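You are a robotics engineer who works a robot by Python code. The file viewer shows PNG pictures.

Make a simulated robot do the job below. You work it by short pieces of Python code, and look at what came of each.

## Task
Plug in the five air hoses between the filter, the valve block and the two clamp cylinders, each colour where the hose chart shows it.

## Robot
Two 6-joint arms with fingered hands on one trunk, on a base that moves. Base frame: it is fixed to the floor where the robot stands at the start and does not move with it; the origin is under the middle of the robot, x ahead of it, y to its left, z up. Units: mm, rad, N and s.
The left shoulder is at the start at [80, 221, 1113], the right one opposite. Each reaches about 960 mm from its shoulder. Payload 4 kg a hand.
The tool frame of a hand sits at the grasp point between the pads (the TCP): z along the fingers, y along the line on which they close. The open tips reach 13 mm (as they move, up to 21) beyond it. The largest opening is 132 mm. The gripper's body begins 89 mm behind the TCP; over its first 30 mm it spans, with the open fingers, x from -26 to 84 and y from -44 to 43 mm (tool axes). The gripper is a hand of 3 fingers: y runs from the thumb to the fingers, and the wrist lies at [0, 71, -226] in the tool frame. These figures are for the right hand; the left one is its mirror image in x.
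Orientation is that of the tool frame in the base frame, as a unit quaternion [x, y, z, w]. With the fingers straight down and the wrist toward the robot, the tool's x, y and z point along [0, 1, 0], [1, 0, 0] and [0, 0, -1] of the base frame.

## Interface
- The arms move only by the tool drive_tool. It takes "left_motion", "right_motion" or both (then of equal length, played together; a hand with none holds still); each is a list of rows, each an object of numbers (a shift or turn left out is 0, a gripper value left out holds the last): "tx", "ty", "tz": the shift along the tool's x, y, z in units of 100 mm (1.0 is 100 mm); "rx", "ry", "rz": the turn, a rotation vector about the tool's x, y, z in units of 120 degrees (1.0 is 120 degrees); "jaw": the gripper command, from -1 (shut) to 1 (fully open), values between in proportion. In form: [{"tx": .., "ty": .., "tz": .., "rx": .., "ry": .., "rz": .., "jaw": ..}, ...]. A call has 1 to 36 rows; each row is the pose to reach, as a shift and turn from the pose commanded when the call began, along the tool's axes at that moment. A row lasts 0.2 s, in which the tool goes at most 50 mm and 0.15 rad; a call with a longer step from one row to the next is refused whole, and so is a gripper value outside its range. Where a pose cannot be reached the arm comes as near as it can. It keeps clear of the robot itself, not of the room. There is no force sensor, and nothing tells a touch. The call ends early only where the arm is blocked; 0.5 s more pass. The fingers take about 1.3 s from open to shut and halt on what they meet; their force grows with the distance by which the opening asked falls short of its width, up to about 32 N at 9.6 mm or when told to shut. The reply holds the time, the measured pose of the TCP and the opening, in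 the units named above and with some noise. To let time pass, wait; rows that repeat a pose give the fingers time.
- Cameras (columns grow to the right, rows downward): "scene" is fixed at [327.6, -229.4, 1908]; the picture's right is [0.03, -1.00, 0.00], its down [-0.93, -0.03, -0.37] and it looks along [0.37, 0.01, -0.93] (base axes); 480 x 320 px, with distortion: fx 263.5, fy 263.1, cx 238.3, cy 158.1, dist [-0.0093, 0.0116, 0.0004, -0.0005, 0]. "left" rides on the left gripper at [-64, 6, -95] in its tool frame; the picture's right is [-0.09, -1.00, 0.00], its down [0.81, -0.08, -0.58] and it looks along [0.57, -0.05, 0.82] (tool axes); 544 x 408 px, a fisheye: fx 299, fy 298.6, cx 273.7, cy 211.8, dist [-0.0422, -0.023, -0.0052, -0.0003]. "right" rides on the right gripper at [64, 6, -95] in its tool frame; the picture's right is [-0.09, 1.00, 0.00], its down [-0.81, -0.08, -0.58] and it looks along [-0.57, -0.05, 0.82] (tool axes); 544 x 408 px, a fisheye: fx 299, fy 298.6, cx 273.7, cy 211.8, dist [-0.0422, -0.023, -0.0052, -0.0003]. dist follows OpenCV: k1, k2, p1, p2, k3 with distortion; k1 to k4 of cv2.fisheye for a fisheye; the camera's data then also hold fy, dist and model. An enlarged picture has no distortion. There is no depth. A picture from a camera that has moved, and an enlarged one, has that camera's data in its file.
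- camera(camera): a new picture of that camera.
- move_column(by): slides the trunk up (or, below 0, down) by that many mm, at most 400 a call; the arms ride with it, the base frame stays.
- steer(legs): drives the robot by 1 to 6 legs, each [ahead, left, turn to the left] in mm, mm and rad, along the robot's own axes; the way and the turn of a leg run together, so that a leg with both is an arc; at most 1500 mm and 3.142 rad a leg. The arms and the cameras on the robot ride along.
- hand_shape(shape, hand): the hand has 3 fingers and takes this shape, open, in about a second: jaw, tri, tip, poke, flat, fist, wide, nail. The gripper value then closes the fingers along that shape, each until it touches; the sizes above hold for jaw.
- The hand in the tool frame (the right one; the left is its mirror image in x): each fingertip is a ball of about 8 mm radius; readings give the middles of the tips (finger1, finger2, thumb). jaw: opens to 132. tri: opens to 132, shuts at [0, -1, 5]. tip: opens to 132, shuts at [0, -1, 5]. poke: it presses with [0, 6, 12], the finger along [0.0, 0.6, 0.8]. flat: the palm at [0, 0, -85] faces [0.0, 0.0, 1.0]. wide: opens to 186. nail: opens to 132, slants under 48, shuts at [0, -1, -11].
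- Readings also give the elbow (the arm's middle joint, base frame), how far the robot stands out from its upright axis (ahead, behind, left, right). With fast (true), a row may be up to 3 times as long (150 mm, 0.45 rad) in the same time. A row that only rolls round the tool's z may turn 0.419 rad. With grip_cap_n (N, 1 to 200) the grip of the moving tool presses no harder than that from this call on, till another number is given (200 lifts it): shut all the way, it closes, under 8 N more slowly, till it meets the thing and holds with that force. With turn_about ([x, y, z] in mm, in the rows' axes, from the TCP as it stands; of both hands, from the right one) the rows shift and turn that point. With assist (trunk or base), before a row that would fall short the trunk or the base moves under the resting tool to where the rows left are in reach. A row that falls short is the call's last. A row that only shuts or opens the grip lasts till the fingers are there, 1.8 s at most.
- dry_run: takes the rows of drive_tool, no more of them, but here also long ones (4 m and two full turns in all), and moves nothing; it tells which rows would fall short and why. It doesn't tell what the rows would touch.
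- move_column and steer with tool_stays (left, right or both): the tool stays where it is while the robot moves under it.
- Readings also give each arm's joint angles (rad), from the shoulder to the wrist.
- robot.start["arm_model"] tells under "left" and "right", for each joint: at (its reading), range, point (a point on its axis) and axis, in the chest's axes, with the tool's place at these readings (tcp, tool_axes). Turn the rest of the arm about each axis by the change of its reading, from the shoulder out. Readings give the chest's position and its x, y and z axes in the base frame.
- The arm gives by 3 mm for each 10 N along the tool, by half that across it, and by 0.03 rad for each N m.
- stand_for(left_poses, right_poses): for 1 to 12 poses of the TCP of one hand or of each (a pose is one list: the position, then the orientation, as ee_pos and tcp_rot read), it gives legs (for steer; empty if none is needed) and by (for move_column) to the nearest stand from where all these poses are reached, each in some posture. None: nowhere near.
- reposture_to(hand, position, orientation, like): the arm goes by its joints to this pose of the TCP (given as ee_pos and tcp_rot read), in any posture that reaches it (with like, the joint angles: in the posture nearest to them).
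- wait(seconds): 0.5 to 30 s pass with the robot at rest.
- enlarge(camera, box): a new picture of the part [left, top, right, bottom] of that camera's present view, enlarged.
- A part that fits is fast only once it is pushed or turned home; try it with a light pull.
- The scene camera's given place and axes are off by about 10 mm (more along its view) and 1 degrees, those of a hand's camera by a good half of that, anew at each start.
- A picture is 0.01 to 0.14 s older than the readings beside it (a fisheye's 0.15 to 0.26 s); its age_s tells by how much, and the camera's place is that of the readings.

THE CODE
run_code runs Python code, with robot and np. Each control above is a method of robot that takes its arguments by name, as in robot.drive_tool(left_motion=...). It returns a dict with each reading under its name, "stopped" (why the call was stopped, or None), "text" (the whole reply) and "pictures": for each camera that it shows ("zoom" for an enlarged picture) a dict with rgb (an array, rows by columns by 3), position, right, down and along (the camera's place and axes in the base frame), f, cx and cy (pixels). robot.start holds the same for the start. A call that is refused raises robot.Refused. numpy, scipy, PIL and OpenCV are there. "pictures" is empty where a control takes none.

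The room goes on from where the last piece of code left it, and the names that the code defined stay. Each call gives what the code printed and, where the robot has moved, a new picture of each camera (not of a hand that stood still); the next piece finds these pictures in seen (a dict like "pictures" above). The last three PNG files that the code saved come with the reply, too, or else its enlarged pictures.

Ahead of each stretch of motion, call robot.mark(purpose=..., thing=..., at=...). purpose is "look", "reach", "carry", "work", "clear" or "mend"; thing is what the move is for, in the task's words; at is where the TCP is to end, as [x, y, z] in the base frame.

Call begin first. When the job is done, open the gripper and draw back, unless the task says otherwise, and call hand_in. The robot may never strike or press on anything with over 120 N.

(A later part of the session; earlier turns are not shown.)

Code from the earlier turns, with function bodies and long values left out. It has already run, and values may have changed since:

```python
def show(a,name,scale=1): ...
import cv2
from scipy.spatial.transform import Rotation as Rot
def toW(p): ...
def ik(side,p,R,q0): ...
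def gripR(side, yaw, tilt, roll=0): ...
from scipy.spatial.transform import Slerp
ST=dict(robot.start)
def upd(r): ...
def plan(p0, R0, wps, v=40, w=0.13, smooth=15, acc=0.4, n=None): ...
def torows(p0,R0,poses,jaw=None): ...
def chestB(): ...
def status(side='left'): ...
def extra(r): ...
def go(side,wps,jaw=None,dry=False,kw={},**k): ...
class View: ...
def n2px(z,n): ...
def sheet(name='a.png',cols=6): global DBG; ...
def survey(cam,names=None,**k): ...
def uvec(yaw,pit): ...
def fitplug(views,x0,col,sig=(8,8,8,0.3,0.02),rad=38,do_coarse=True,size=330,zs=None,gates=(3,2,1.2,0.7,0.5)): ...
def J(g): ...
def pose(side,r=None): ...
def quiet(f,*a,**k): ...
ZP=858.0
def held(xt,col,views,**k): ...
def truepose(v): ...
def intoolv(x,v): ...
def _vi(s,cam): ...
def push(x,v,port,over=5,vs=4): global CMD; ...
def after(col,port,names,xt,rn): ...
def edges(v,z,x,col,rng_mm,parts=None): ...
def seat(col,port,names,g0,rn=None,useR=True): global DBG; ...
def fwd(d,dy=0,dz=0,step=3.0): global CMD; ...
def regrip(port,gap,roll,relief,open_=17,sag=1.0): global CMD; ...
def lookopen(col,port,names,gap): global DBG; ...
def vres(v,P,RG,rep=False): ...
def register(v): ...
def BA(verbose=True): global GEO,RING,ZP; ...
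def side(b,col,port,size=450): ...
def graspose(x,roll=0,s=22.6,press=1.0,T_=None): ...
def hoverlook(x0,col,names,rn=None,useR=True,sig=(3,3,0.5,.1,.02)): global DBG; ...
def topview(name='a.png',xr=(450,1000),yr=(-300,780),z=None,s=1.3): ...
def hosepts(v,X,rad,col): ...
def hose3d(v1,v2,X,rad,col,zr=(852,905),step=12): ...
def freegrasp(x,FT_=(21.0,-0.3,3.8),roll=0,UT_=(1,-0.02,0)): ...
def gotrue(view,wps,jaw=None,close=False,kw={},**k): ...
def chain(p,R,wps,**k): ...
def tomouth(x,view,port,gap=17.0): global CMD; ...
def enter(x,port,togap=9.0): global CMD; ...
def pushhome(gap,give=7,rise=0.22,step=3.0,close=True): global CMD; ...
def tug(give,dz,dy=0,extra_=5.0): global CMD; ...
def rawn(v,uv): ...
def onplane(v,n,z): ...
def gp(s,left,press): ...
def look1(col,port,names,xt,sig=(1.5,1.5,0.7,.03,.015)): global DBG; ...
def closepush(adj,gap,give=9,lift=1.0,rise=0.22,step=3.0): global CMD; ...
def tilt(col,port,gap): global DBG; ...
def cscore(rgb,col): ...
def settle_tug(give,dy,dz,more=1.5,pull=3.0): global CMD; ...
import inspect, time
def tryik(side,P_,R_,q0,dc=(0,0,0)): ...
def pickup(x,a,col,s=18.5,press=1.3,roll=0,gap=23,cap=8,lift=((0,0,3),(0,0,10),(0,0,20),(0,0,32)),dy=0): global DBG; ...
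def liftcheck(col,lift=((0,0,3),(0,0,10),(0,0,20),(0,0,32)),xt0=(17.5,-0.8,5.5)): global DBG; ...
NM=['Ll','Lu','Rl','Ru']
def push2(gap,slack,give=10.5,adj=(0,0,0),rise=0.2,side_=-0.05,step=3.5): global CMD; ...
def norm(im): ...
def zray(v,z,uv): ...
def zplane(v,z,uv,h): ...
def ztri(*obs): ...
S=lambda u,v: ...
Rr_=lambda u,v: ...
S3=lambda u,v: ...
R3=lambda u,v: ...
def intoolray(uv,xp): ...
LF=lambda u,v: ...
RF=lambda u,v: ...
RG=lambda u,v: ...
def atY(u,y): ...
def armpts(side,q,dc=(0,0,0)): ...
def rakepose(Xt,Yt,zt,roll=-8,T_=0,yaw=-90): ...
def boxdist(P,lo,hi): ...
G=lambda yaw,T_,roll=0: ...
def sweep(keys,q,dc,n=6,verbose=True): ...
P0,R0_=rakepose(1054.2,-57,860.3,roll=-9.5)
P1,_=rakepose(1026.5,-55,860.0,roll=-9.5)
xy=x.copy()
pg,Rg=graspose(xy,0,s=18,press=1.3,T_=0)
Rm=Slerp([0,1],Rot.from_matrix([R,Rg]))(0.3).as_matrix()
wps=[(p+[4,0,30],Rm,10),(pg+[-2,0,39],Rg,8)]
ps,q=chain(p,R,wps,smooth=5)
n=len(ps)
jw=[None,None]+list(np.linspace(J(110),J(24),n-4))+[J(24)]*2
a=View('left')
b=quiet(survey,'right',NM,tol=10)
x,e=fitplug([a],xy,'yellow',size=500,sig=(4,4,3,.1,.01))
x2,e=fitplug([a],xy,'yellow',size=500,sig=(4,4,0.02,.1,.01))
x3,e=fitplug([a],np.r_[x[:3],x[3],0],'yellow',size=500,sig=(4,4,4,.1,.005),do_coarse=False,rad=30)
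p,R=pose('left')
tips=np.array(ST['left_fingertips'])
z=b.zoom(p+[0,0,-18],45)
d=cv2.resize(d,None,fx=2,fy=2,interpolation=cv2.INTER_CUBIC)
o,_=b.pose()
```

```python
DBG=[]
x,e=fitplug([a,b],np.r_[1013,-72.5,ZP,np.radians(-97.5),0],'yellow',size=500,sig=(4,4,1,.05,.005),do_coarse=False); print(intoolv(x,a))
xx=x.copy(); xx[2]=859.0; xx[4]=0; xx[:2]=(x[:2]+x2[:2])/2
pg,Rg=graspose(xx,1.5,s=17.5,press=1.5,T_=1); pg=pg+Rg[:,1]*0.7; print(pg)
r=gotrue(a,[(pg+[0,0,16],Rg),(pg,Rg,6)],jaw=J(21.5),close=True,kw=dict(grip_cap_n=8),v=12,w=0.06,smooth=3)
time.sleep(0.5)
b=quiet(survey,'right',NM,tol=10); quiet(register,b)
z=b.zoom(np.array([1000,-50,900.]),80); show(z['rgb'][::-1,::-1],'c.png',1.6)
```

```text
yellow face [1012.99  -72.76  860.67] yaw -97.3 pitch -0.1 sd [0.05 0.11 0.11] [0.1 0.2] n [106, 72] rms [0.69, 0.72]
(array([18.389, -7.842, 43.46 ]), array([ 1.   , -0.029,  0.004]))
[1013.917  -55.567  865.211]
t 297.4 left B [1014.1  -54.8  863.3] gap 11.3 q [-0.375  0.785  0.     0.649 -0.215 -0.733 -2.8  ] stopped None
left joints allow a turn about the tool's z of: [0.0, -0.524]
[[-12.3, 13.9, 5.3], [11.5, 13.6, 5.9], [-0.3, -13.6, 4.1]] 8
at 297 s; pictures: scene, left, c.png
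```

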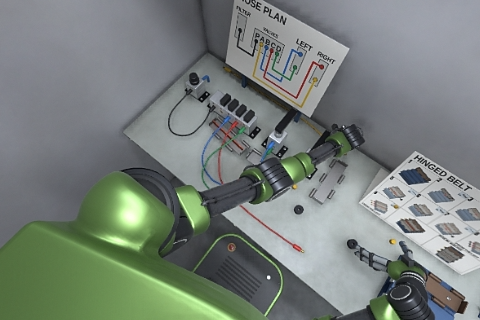

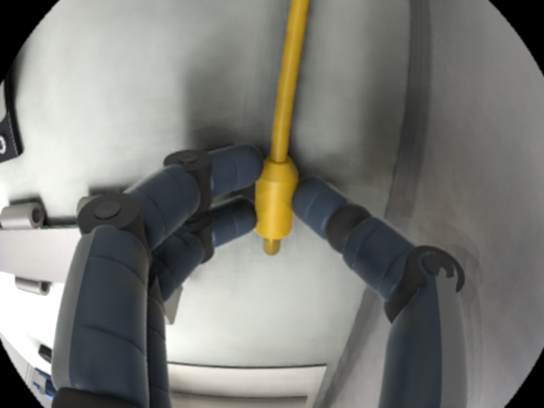

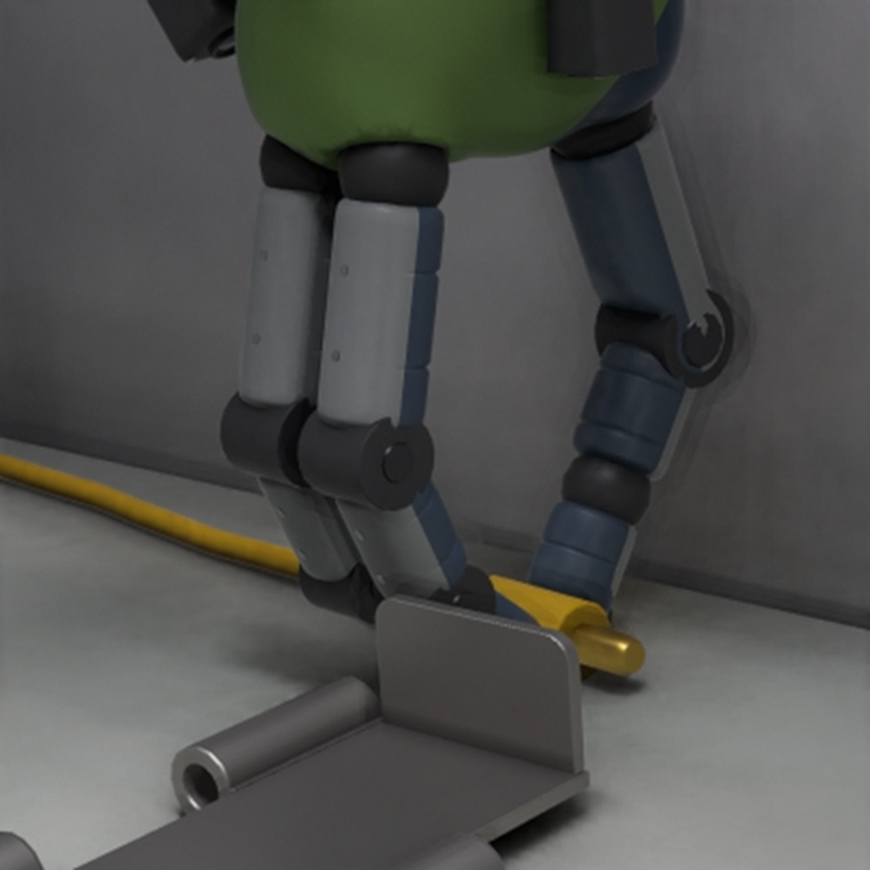

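```python
robot.mark(purpose='carry',thing='yellow hose: draw it out from behind the chart posts',at=list(map(float,toW([1000,-180,1625]))))
xt=liftcheck('yellow',lift=((0,0,3),(-1,-1,11),(-3,-4,24),(-6,-10,42)))
b=quiet(survey,'right',NM,tol=10); quiet(register,b)
z=b.zoom(np.array([1005,-50,910.]),60); show(z['rgb'][::-1,::-1],'c.png',1.6)
```

```text
t 298.8 left B [1008.3  -63.7  906.7] gap 11.1 q [-0.391  0.735  0.     0.867 -0.197 -0.899 -2.822] stopped None
left joints allow a turn about the tool's z of: [0.0, -0.873]
 moved [-5.67 -8.9  43.44] [[-12.3, 13.9, 5.3], [11.5, 13.6, 5.9], [-0.3, -13.6, 4.1]]
yellow face [1006.61  -80.86  902.8 ] yaw -95.2 pitch 3.2 sd [0.04 0.28 0.32] [0.1 0.6] n [86] rms [0.37]
 in tool [17.22 -0.23  4.12] [ 0.999 -0.035 -0.042]
at 299 s; pictures: scene, left, a.png, c.png
```

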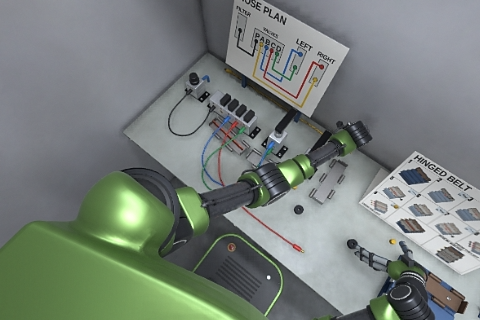

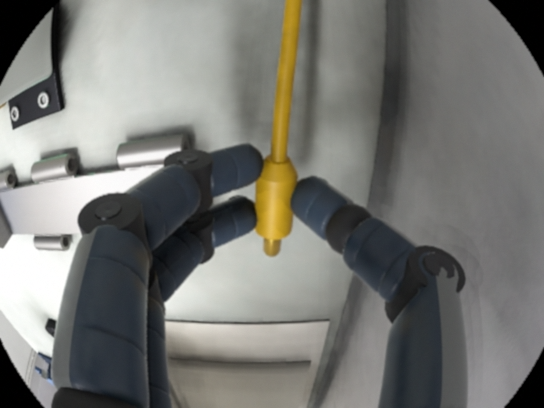

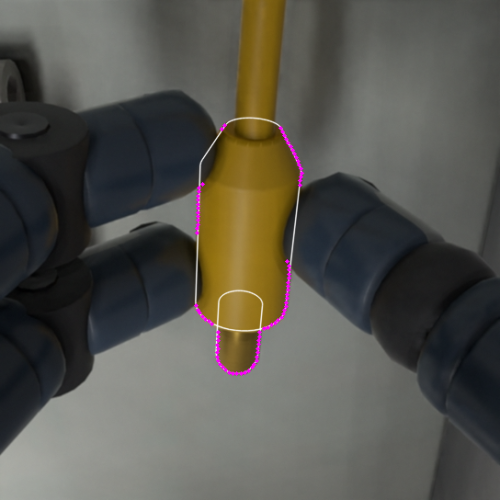

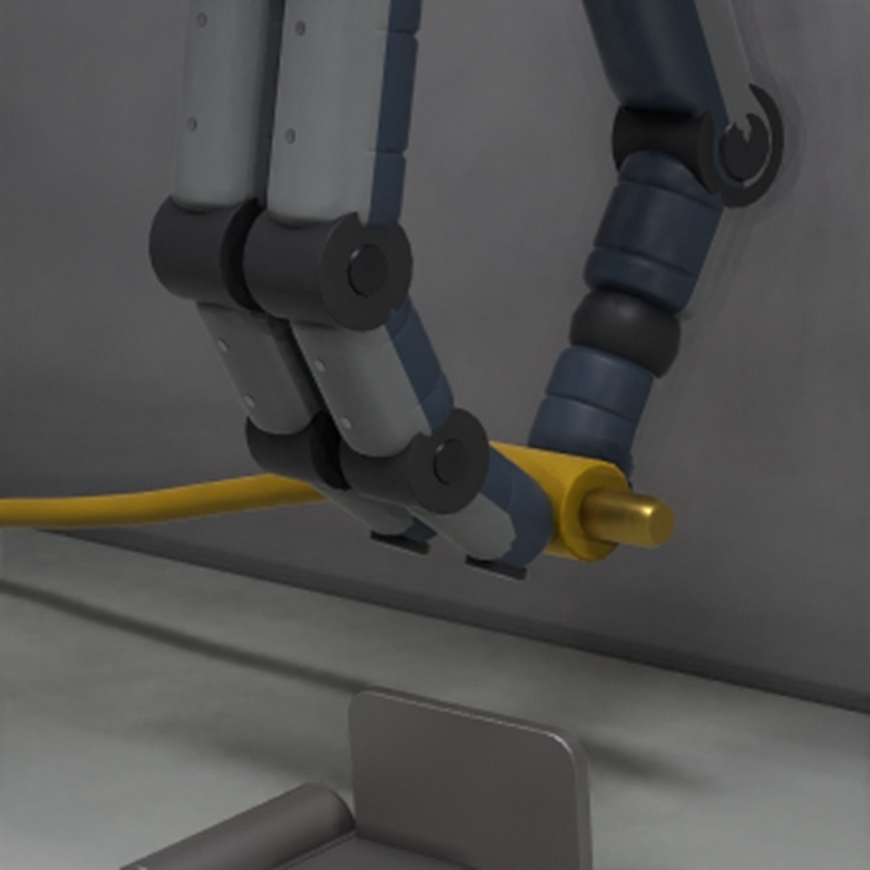

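```python
GR=lambda yaw,T_,roll=0: gripR('left',yaw,T_,0)@Rot.from_euler('x',roll,degrees=True).as_matrix()
print(np.abs(GR(-90,0,20)-G(-90,0,20)).max())
KEY1=[((1008,-64,907),GR(-97,1,1.5)),((1019,-85,975),GR(-95,12,14)),((1040,-125,1080),GR(-94,32,32)),((1042,-135,1125),GR(-94,40,34)),((1042,-165,1270),GR(-93,62,38)),((1042,-180,1460),GR(-92,86,38))]
q=sweep(KEY1,np.array(ST['left_joint angles']),np.zeros(3))
HP=np.array([[0,-14,4,8],[0,-31,-14,9],[0,-47,-45,10],[0,-35,-95,12],[0,-10,-115,36],[12,13,5,8],[-64,6,-95,22],[32,0,4,4]])
def wallgap(ps): return min(1076-max((P_+R_@h[:3])[0]+h[3] for h in HP) for P_,R_ in ps)
p,R=pose('left'); wps=[(np.array(k[0],float),k[1]) for k in KEY1[1:4]]
ps=plan(p,R,wps,v=22,w=0.1,smooth=15); print(len(ps),wallgap(ps),wallgap([(np.array(k[0]),k[1]) for k in KEY1[3:]]))
print(robot.dry_run(left_motion=torows(p,R,ps))['text'][:200])
```

```text
0.0
(1019, -85, 975) [-0.38  0.61  0.    1.2  -0.13 -0.86 -2.73] m 0.19 jump 0.07 elb [ 581.   88. 1127.] wr [ 900.  -32. 1172.]
(1040, -125, 1080) [-0.4   0.54  0.    1.43 -0.21 -0.68 -2.35] m 0.32 jump 0.08 elb [ 561.   91. 1111.] wr [ 867.  -31. 1211.]
(1042, -135, 1125) [-0.39  0.56  0.    1.49 -0.19 -0.7  -2.25] m 0.66 jump 0.02 elb [ 566.   90. 1114.] wr [ 864.  -28. 1238.]
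(1042, -165, 1270) [-0.42  0.66  0.    1.61 -0.22 -0.82 -1.88] m 0.81 jump 0.07 elb [ 591.   74. 1140.] wr [ 854.  -36. 1333.]
(1042, -180, 1460) [-0.42  0.91  0.    1.63 -0.19 -0.98 -1.53] m 0.92 jump 0.06 elb [ 644.   50. 1211.] wr [ 852.  -39. 1469.]
13 5.874373362036749 5.874373362036749
every row is in reach
left fingertips at the last pose, as now bent (base frame): [[736.0, -736.0, 1109.0], [724.0, -750.0, 1124.0], [754.0, -750.0, 1129.0]]
at 299 s; pictures: scene
```

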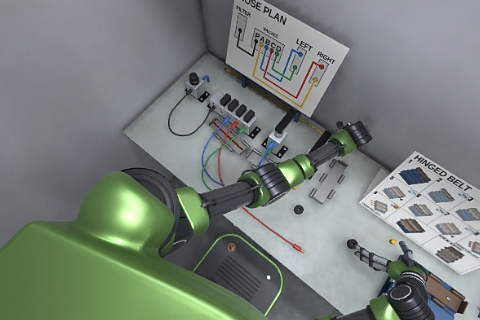

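```python
wps=[(np.array(k[0],float)-[2,0,0],k[1]) for k in KEY1[1:4]]
r=go('left',wps,v=22,w=0.1,smooth=15,kw=dict(grip_cap_n=11))
time.sleep(0.8)
topview('c.png',xr=(900,1200),yr=(-250,750),s=1.6)
A=robot.camera(camera='left')['pictures']['left']['rgb']; B=robot.camera(camera='right')['pictures']['right']['rgb']
show(np.hstack([A[::-1,::-1],B[::-1,::-1]]),'b.png',1.6)
a=View('left'); DBG=[]; xh,xt=held(xt,'yellow',[a],do_coarse=False,sig=(2,1,1.5,.1,.1))
```

```text
t 302.2 left B [1039.3 -134.6 1124.4] gap 10.5 q [-0.396  0.55   0.     1.508 -0.185 -0.703 -2.257] stopped None
left joints allow a turn about the tool's z of: [0.349, -5.585]
 rows 13 err [-0.7  0.4 -0.5] rot [-0.001 -0.004 -0.007]
yellow face [1040.88 -149.87 1133.22] yaw -93.3 pitch 43.2 sd [0.18 0.37 0.07] [0.5 0.5] n [79] rms [0.35]
 in tool [17.11 -0.65  3.97] [ 0.998 -0.045 -0.035]
at 302 s; pictures: scene, left, c.png, b.png
```

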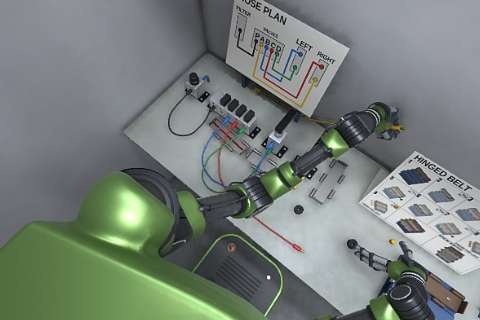

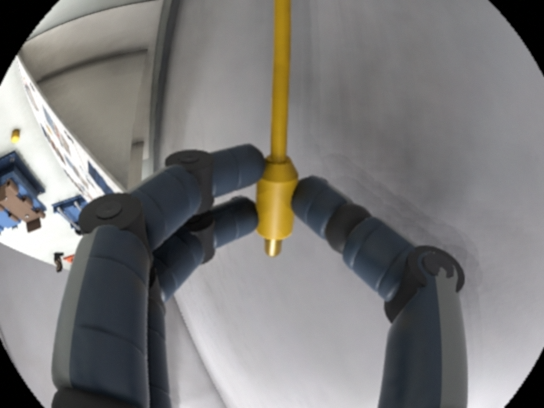

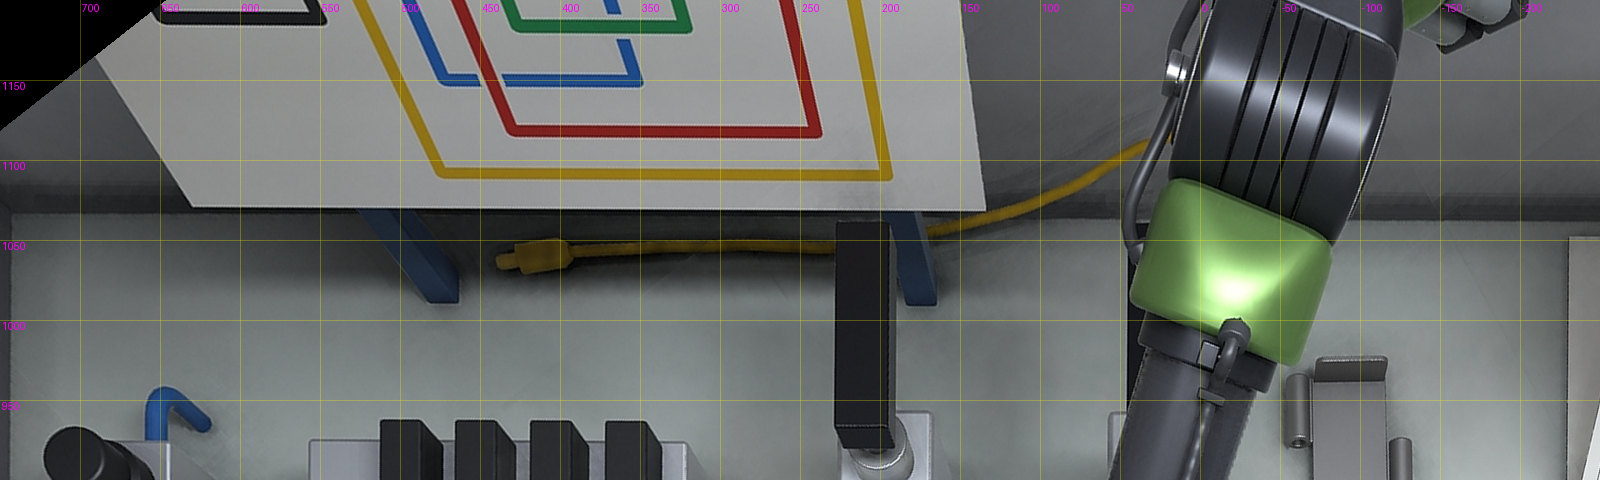

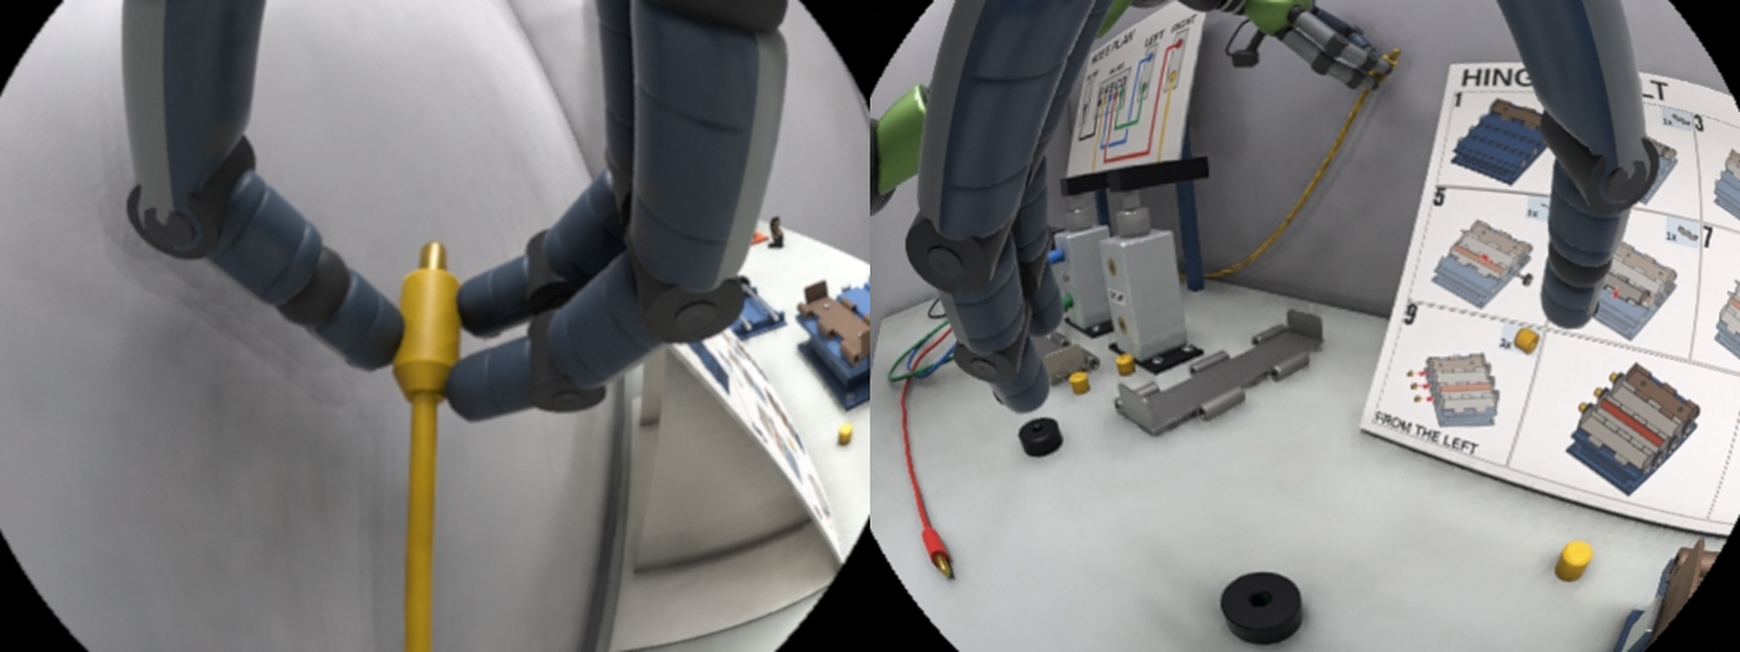

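```python
wps=[(np.array([1041,-165,1270.]),GR(-93,62,38),20),(np.array([1040,-180,1400.]),GR(-92,78,38),18)]
r=go('left',wps,w=0.1,smooth=15)
time.sleep(0.8)
topview('c.png',xr=(900,1200),yr=(-250,750),s=1.6)
A=robot.camera(camera='left')['pictures']['left']['rgb']; B=robot.camera(camera='right')['pictures']['right']['rgb']
show(np.hstack([A[::-1,::-1],B[::-1,::-1]]),'b.png',1.6)
a=View('left'); DBG=[]; xh,xt=held(xt,'yellow',[a],do_coarse=False,sig=(2,1,1.5,.3,.1))
```

```text
t 307.0 left B [1040.8 -180.1 1401.7] gap 10.6 q [-0.431  0.824  0.     1.649 -0.216 -0.955 -1.639] stopped None
left joints allow a turn about the tool's z of: [0.873, -5.061]
 rows 17 err [0.8 0.2 1.7] rot [-0.003 -0.004  0.002]
yellow face [1043.39 -186.02 1417.79] yaw -88.3 pitch 81.2 sd [0.22 0.28 0.21] [2.3 0.5] n [70] rms [0.29]
 in tool [17.04 -0.6   3.89] [ 0.998 -0.043 -0.034]
at 307 s; pictures: scene, left, c.png, b.png
```

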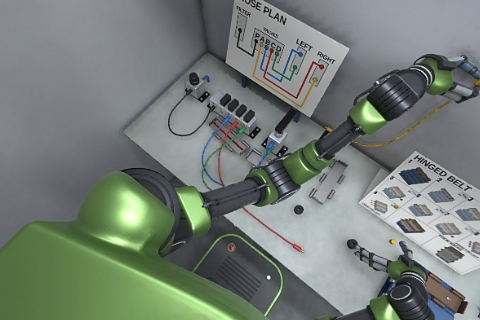

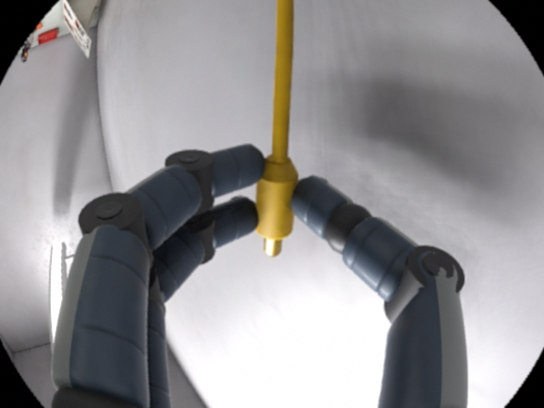

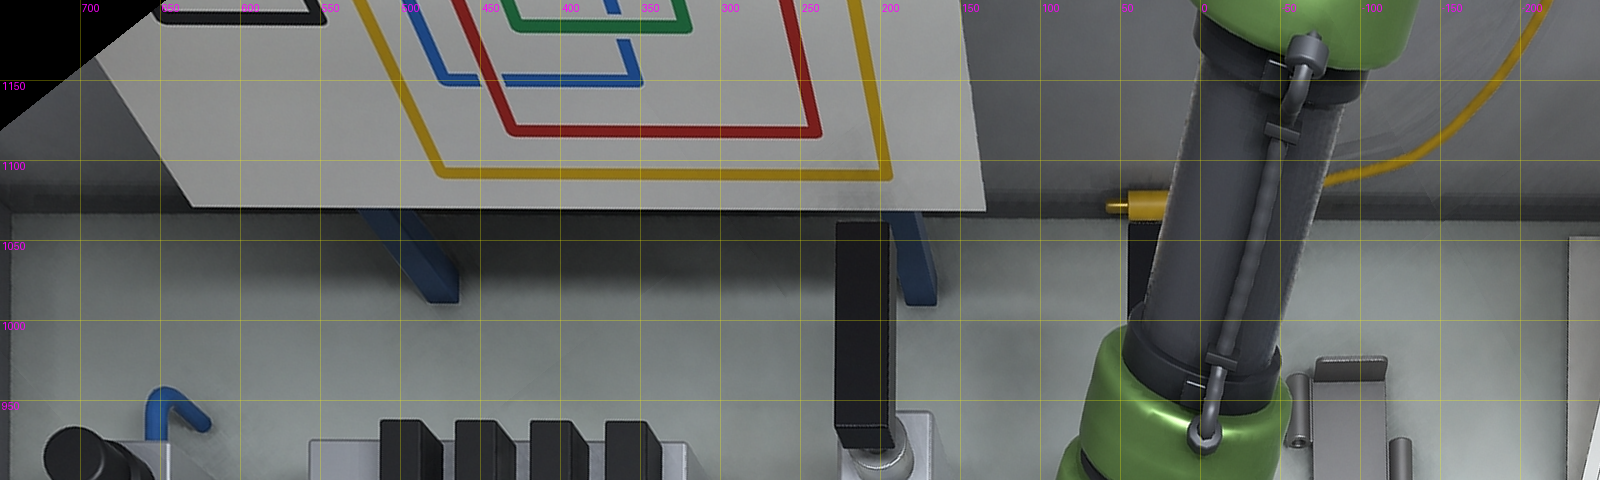

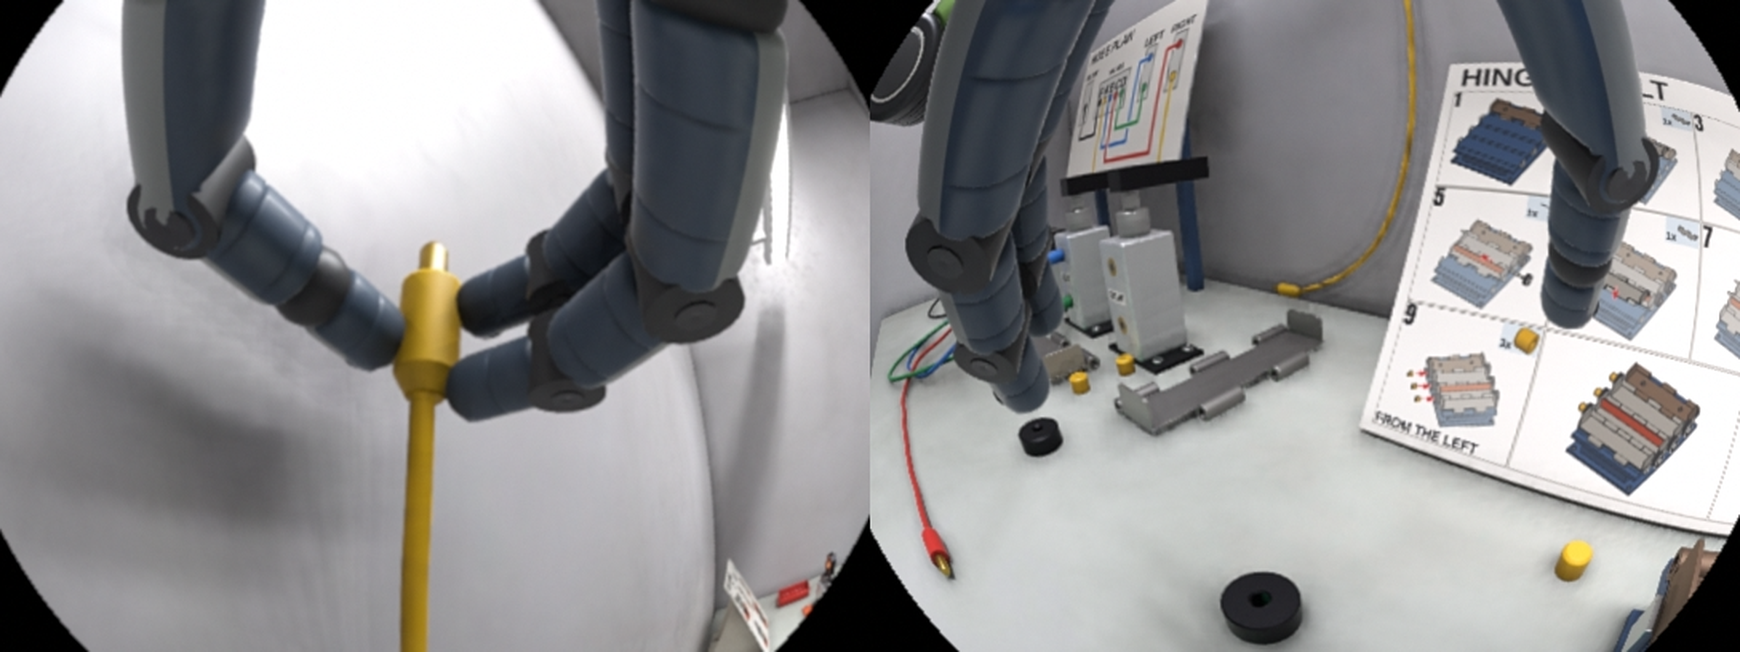

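```python
r=go('left',[(np.array([1005,-158,1450.]),GR(-92,87,38),16)],w=0.08)
if not r['stopped']:
    r=upd(robot.move_column(by=165)); status(); extra(r); print(chestB()[0])
time.sleep(1.5)
A=robot.camera(camera='left')['pictures']['left']['rgb']; B=robot.camera(camera='right')['pictures']['right']['rgb']
show(np.hstack([A[::-1,::-1],B[::-1,::-1]]),'b.png',1.6)
topview('c.png',xr=(800,1200),yr=(-400,300),s=1.6)
```

```text
t 309.0 left B [1004.6 -156.6 1449.4] gap 11.4 q [-0.415  0.812  0.     1.813 -0.18  -1.077 -1.534] stopped None
left joints allow a turn about the tool's z of: [0.873, -4.887]
 rows 7 err [-0.5  1.3 -0.7] rot [0.001 0.007 0.005]
t 312.0 left B [1006.5 -157.9 1614.8] gap 11.0 q [-0.415  0.817  0.     1.813 -0.18  -1.082 -1.536] stopped None
[ 278.89  -47.63 1574.2 ]
at 317 s; pictures: scene, right, left, b.png, c.png
```

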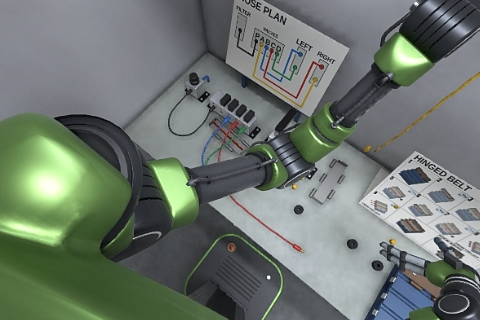

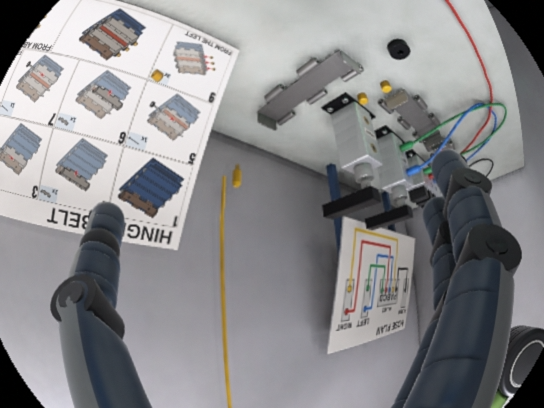

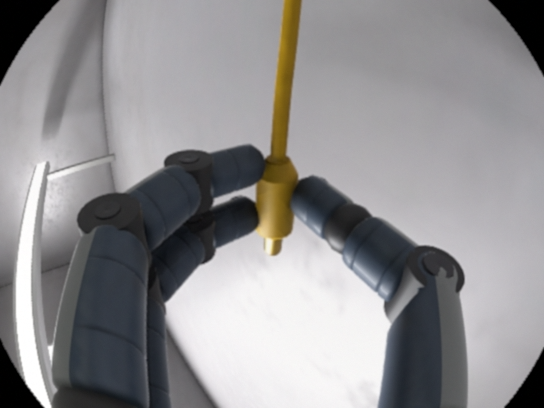

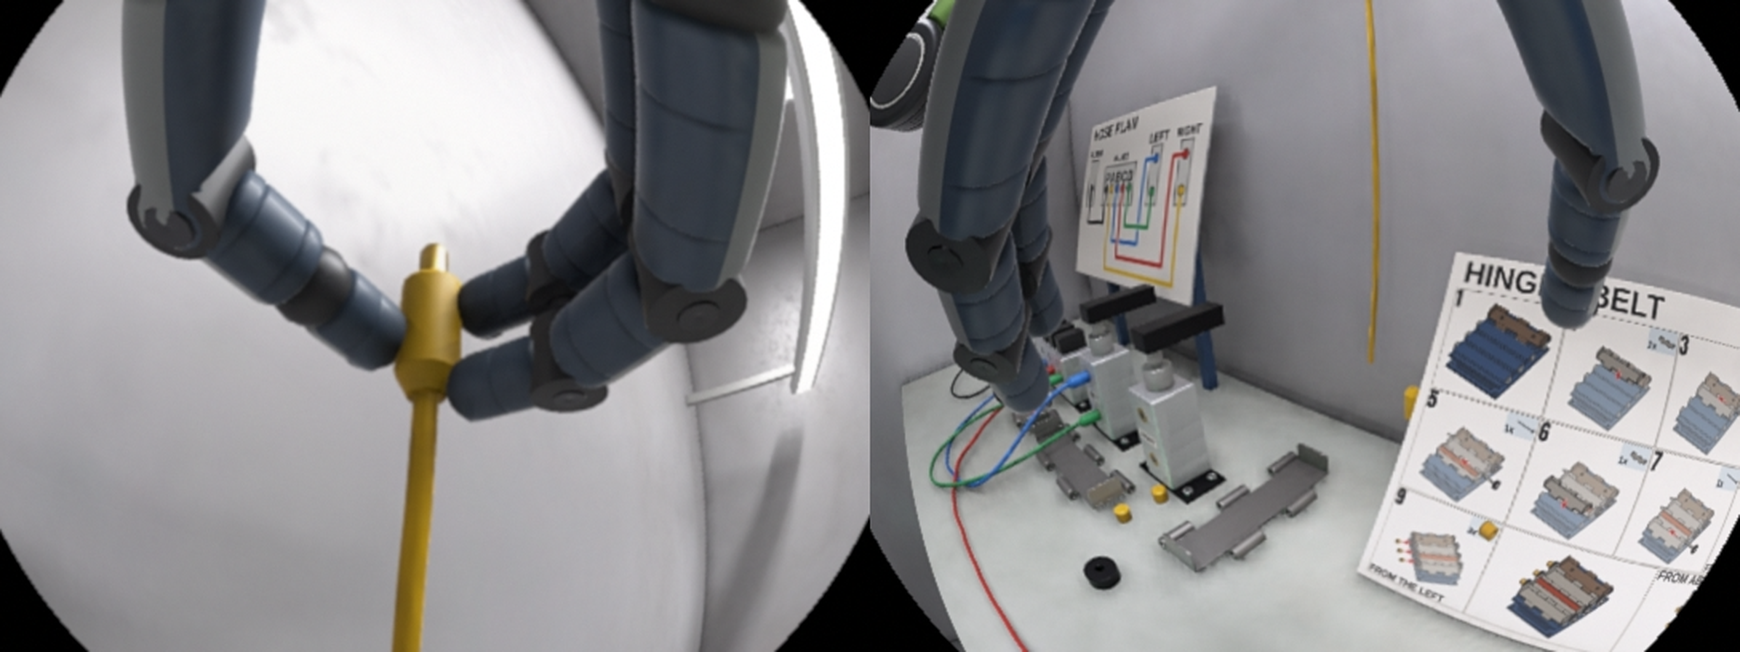

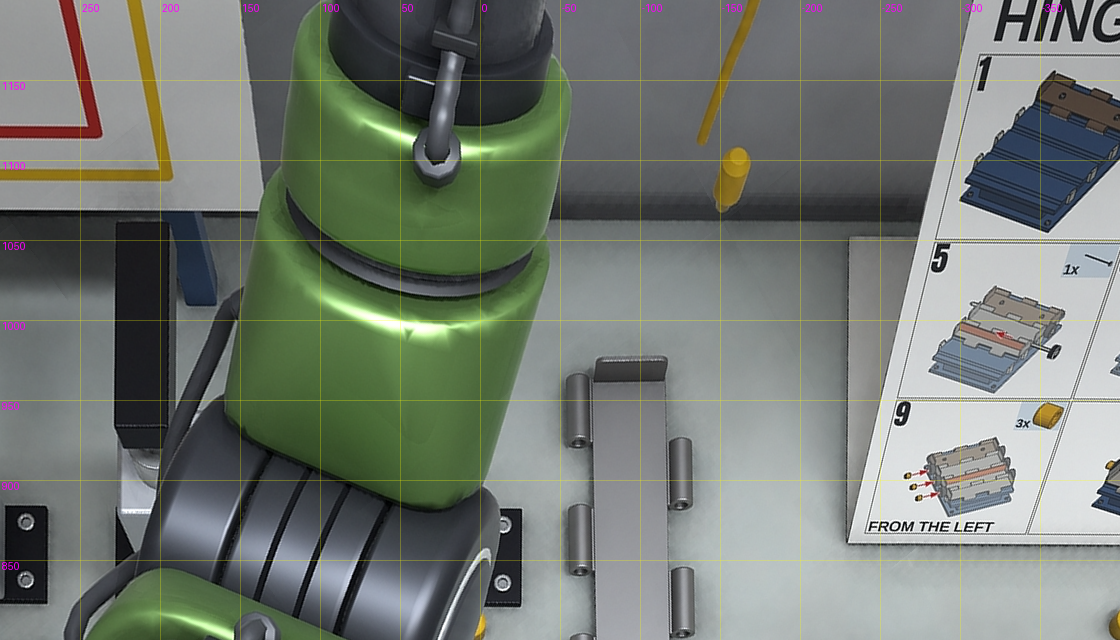

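```python
ims=[]
for i in range(4):
    vs=View('scene'); z=vs.zoom(np.array([1030,-150,930.]),90); 
    b=View('right'); z2=b.zoom(np.array([1030,-150,930.]),90)
    ims.append(np.vstack([cv2.resize(z['rgb'],(450,300)),cv2.resize(z2['rgb'][::-1,::-1],(450,450))]))
show(np.hstack(ims),'a.png')
```

```text
at 322 s; pictures: a.png
```

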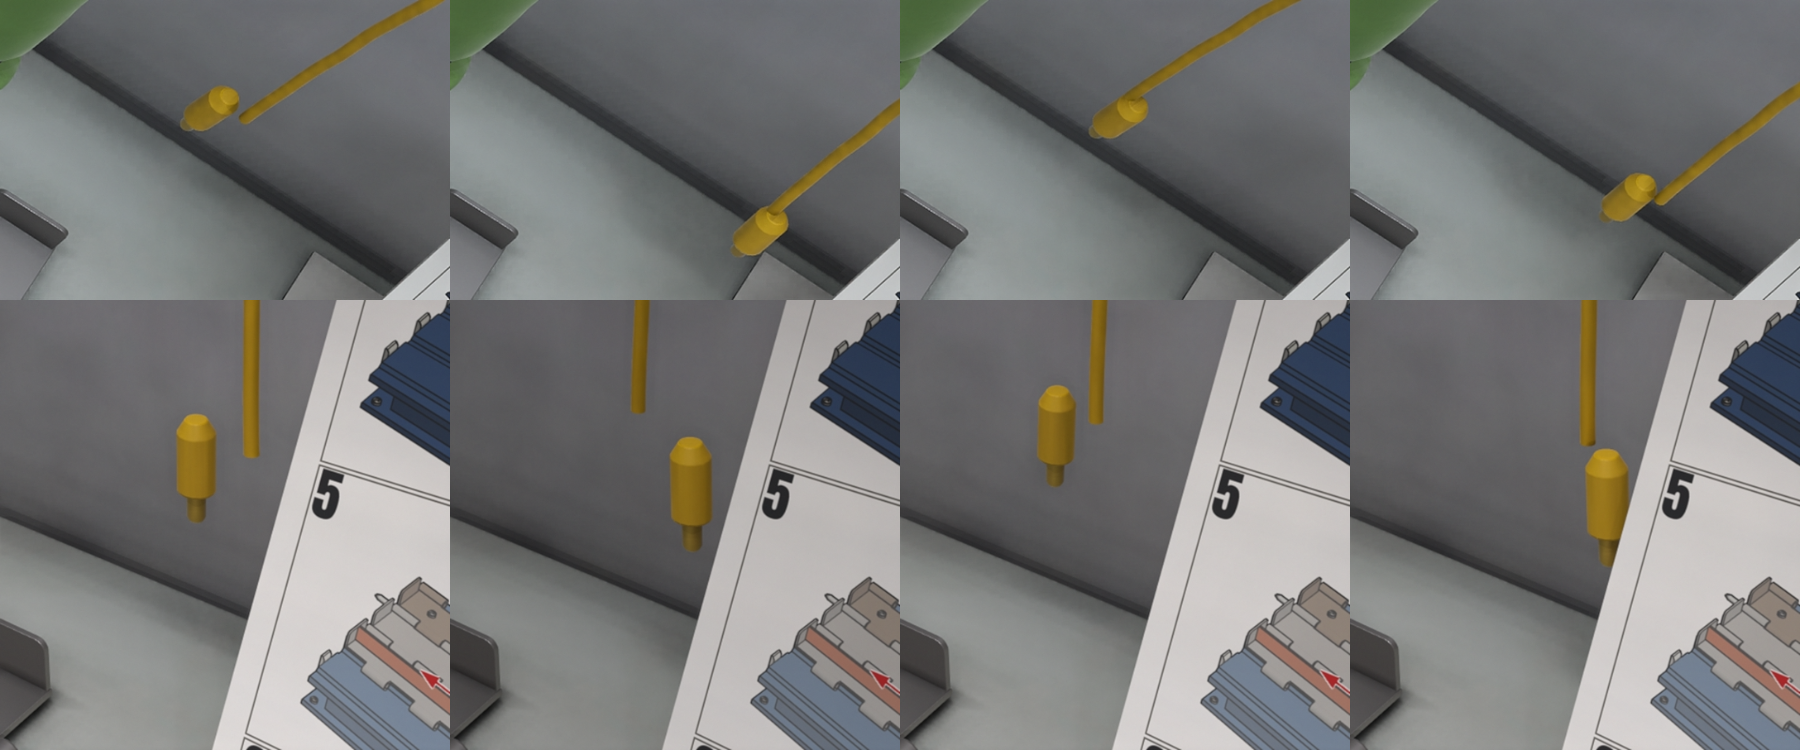

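```python
def tailtip(v,X,rad):
    z=v.zoom(np.array(X,float),rad); im=z['rgb'].astype(float)
    m=((im[...,0]-im[...,2])/(im.sum(2)+30)>0.22)&(im[...,1]>0.62*im[...,0])&(im[...,1]<0.92*im[...,0])
    n,lab,st,cen=cv2.connectedComponentsWithStats(cv2.erode(m.astype(np.uint8),np.ones((7,7),np.uint8)))
    return z,m,st,cen
vs=View('scene'); out=[]
for i in range(6):
    z,m,st,cen=tailtip(vs,[1030,-150,930.],110)
    if len(st)>1:
        k=1+np.argmax(st[1:,4]); o,d=zray(vs,z,cen[k]); P_=o+d*(1006.5-o[0])/d[0]; out.append(P_); print(P_.round(),st[k,4])
p,R=pose('left')
KEY2=[(p-[250,0,0],R),((690,-170,1590),GR(-92,88,40)),((640,-170,1545),GR(-60,86,15)),((605,-50,1440),G(-22,72)),((585,160,1245),G(18,42,-8)),((505,385,1040),G(22,10,-4))]
q2=sweep(KEY2,np.array(ST['left_joint angles']),np.array([-250,0,0]))
```

```text
[1006. -188.  955.] 702
[1006. -184.  959.] 692
[1006. -172.  966.] 661
[1006. -161.  973.] 648
[1006. -146.  982.] 670
[1006. -136.  987.] 634
(690, -170, 1590) [-0.51  0.67  0.    2.02 -0.31 -1.14 -1.47] m 0.55 jump 0.04 elb [ 333.   51. 1304.] wr [ 495.  -36. 1594.]
(640, -170, 1545) [-0.64  0.52  0.    2.16 -0.57 -1.22 -1.39] m 0.40 jump 0.05 elb [ 281.   47. 1269.] wr [ 431.  -61. 1559.]
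(605, -50, 1440) [-0.66  0.31  0.    2.33 -0.94 -1.52 -1.36] m 0.24 jump 0.07 elb [ 221.   85. 1229.] wr [ 380.  -35. 1510.]
(585, 160, 1245) [-0.31  0.16  0.    2.18 -0.94 -1.96 -1.2 ] m 0.05 jump 0.09 elb [ 195.  147. 1211.] wr [ 456.   69. 1421.]
(505, 385, 1040) [ 0.34  0.1   0.    1.76 -0.64 -1.69 -1.61] m 0.08 jump 0.13 elb [ 172.  201. 1205.] wr [ 489.  319. 1267.]
at 326 s; pictures: 2626_zoom.png, 2627_zoom.png, 2628_zoom.png
```

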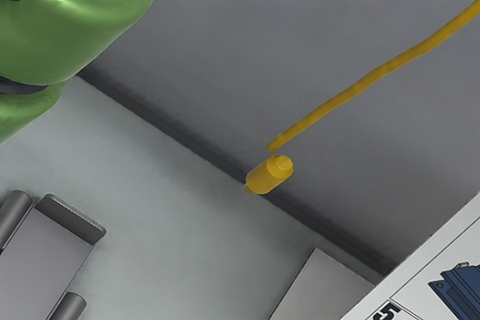

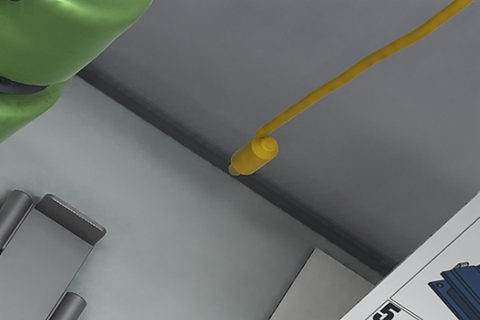

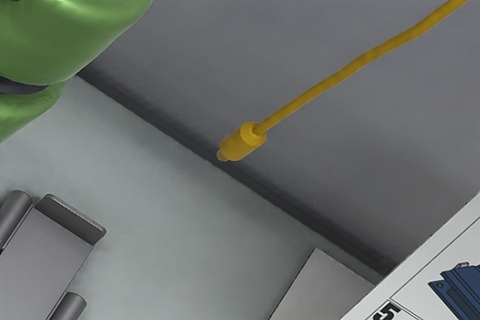

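```python
robot.mark(purpose='carry',thing='yellow hose to the front of the bench and on to port A',at=list(map(float,toW([756,-160,1615]))))
r=upd(robot.steer(legs=[[-250.0,4.0,0.0]])); extra(r); status(); print(chestB()[0], ST['robot x, y, heading'])
time.sleep(1.0)
vs=View('scene')
for i in range(6):
    z,m,st,cen=tailtip(vs,[756,-160,965.],130)
    if len(st)>1:
        for k in range(1,len(st)):
            if st[k,4]>150:
                o,d=zray(vs,z,cen[k]); P_=o+d*(971-o[2])/d[2]; print(P_.round(),st[k,4])
show(z['rgb'],'a.png',1.5)
```

```text
t 328.6 left B [ 755.5 -155.7 1614.6] gap 11.1 q [-0.415  0.819  0.     1.812 -0.178 -1.084 -1.536] stopped None
[  28.567  -47.42  1574.5  ] [-11.2, -48.3, -0.632]
[ 918. -237.  971.] 258
[ 884. -241.  971.] 425
[ 743. -150.  971.] 249
[ 863. -246.  971.] 525
[ 692. -159.  971.] 281
[ 856. -249.  971.] 527
[ 663. -168.  971.] 328
[ 869. -249.  971.] 417
[ 664. -174.  971.] 317
at 331 s; pictures: scene, right, left, a.png
```

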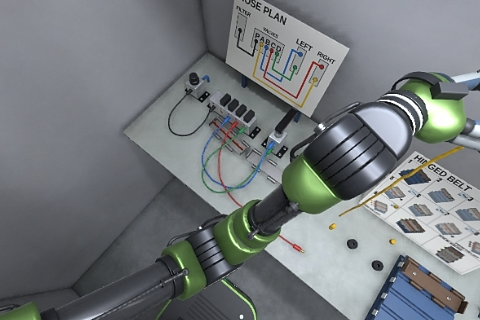

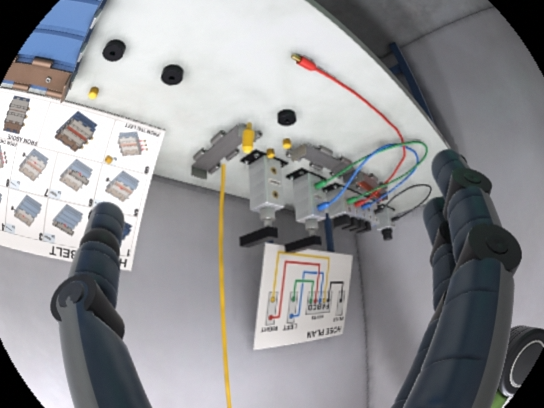

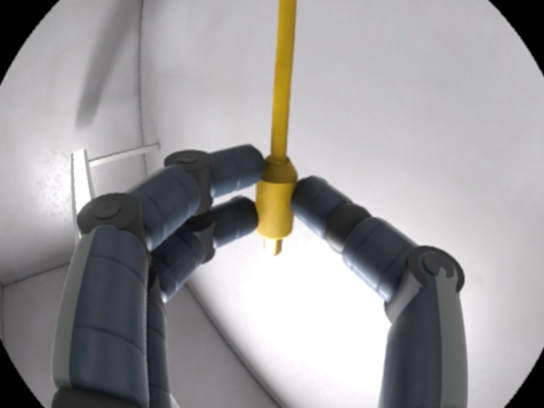

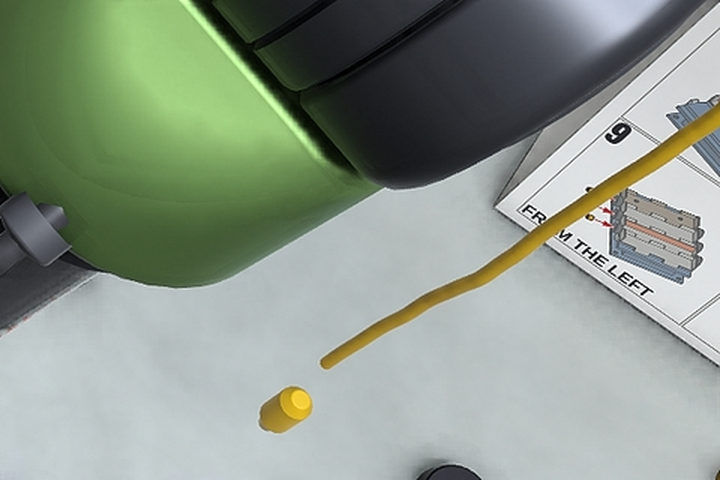

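```python
vs=View('scene')
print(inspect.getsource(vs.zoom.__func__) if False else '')
def sample():
    r=robot.camera(camera='scene'); pic=r['pictures']['scene']; return r.get('time'),pic
t,pic=sample(); print(t,[k for k in pic],pic.get('age_s'))
def tailpx(pic):
    im=pic['rgb'].astype(float); m=((im[...,0]-im[...,2])/(im.sum(2)+30)>0.25)&(im[...,1]>0.62*im[...,0])&(im[...,1]<0.92*im[...,0])
    m[:185]=0; m[250:]=0; m[:,:312]=0; m[:,385:]=0
    e=cv2.erode(m.astype(np.uint8),np.ones((3,3),np.uint8)); n,lab,st,cen=cv2.connectedComponentsWithStats(e)
    if n<2: return None
    k=1+np.argmax(st[1:,4]); return cen[k],st[k,4]
S_=[]; t0=time.time()
for i in range(14):
    ta=time.time(); t,pic=sample(); tb=time.time(); c=tailpx(pic)
    if c is not None:
        K=np.array([[pic['f'],0,pic['cx']],[0,pic.get('fy',pic['f']),pic['cy']],[0,0,1.]]); n=cv2.undistortPoints(np.array([[c[0]]],float),K,np.array(pic['dist'],float))[0,0]
        P_=onplane(vs,n,973) if False else None
        o,d=vs.ray(n); d=np.ravel(d); P_=o+d*(973-o[2])/d[2]; S_.append((t,ta-t0,tb-t0,pic.get('age_s'),*P_[:2])); print(S_[-1][0],np.round(S_[-1][1:],2),c[1])
```

```text
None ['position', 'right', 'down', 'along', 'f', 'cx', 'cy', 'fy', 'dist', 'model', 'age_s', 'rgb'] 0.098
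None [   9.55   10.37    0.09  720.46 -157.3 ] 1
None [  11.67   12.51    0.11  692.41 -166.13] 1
at 335 s; pictures: none, as the robot has not moved
```

```python
def swing(center,nn=7,zc=973):
    out=[]
    for i in range(nn):
        z,m,st,cen=tailtip(vs,center,130)
        best=None
        for k in range(1,len(st)):
            if st[k,4]>150 and max(st[k,2],st[k,3])<40:
                o,d=zray(vs,z,cen[k]); P_=o+d*(zc-o[2])/d[2]
                if best is None or P_[0]<best[0]: best=P_
        if best is not None: out.append(best)
    out=np.array(out); return out,z
r=upd(robot.wait(seconds=20)); 
o_,z=swing([756,-160,965.],8); print(o_.round()); show(z['rgb'],'a.png',1.5)
```

```text
[[ 757. -159.  973.]
 [ 757. -159.  973.]
 [ 757. -159.  973.]
 [ 757. -159.  973.]
 [ 757. -159.  973.]
 [ 757. -159.  973.]
 [ 757. -159.  973.]
 [ 757. -159.  973.]]
at 358 s; pictures: scene, a.png
```

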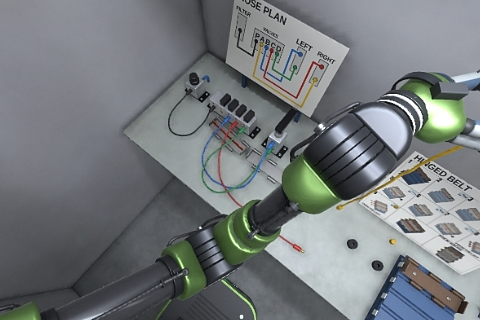

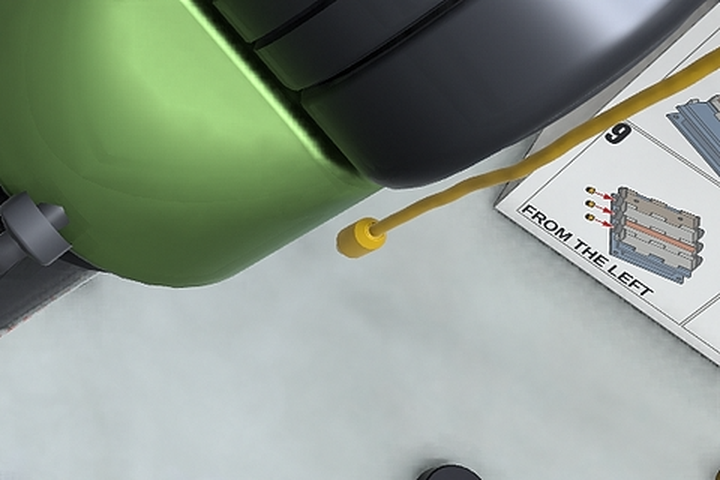

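```python
p,R=pose('left'); q0=np.array(ST['left_joint angles']); c,Rc=chestB()
WP=[((632,-200,1550),(0,0,1)),((628,-120,1500),uvec(np.radians(80),np.radians(82))),((628,30,1410),uvec(np.radians(70),np.radians(72))),((625,215,1265),uvec(np.radians(55),np.radians(55))),((590,410,1085),uvec(np.radians(35),np.radians(25)))]
qq=q0; res=[]
for P_,u in WP:
    best=None
    for az in range(-80,41,10):
        # finger direction closest to a horizontal azimuth, leaning down as needed
        for dn in (0,20,40,60):
            zt=uvec(np.radians(az),-np.radians(dn)); u_=np.array(u,float); zt=zt-u_*(zt@u_)
            if np.linalg.norm(zt)<0.5: continue
            zt/=np.linalg.norm(zt); R_=np.stack([u_,np.cross(zt,u_),zt],1)
            qn,e,mg=ik('left',Rc.T@(np.array(P_)-c),Rc.T@R_,qq)
            if e>1e-3: continue
            sc=min(mg,0.25)*4-np.abs(qn-qq).sum()*0.3
            if best is None or sc>best[0]: best=(sc,qn,mg,R_)
            if abs(u_[2])>0.999: break
    if best is None: print(P_,'none'); continue
    qq=best[1]; res.append((P_,best[3])); print(P_,qq.round(2),round(best[2],2),'z',best[3][:,2].round(2),'wrist',armpts('left',qq)[5].round())
```

```text
(632, -200, 1550) [-0.56  0.52  0.    2.12 -0.21 -1.08 -1.47] 0.45 z [ 0.5  -0.87 -0.  ] wrist [ 458.  -40. 1550.]
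(628, -120, 1500) [-0.44  0.3   0.    2.23 -0.19 -0.95 -1.32] 0.33 z [ 0.58 -0.81  0.1 ] wrist [ 440.   23. 1485.]
(628, 30, 1410) [-0.16  0.01  0.    2.31 -0.1  -0.84 -1.19] 0.26 z [ 0.74 -0.66  0.12] wrist [ 414.  130. 1403.]
(625, 215, 1265) [ 0.2  -0.11  0.    2.21 -0.05 -1.03 -1.15] 0.35 z [ 0.92 -0.37 -0.16] wrist [ 402.  242. 1339.]
(590, 410, 1085) [ 0.54  0.19  0.    1.72 -0.13 -1.48 -1.51] 0.53 z [ 0.61 -0.25 -0.75] wrist [ 473.  409. 1291.]
at 358 s; pictures: none, as the robot has not moved
```

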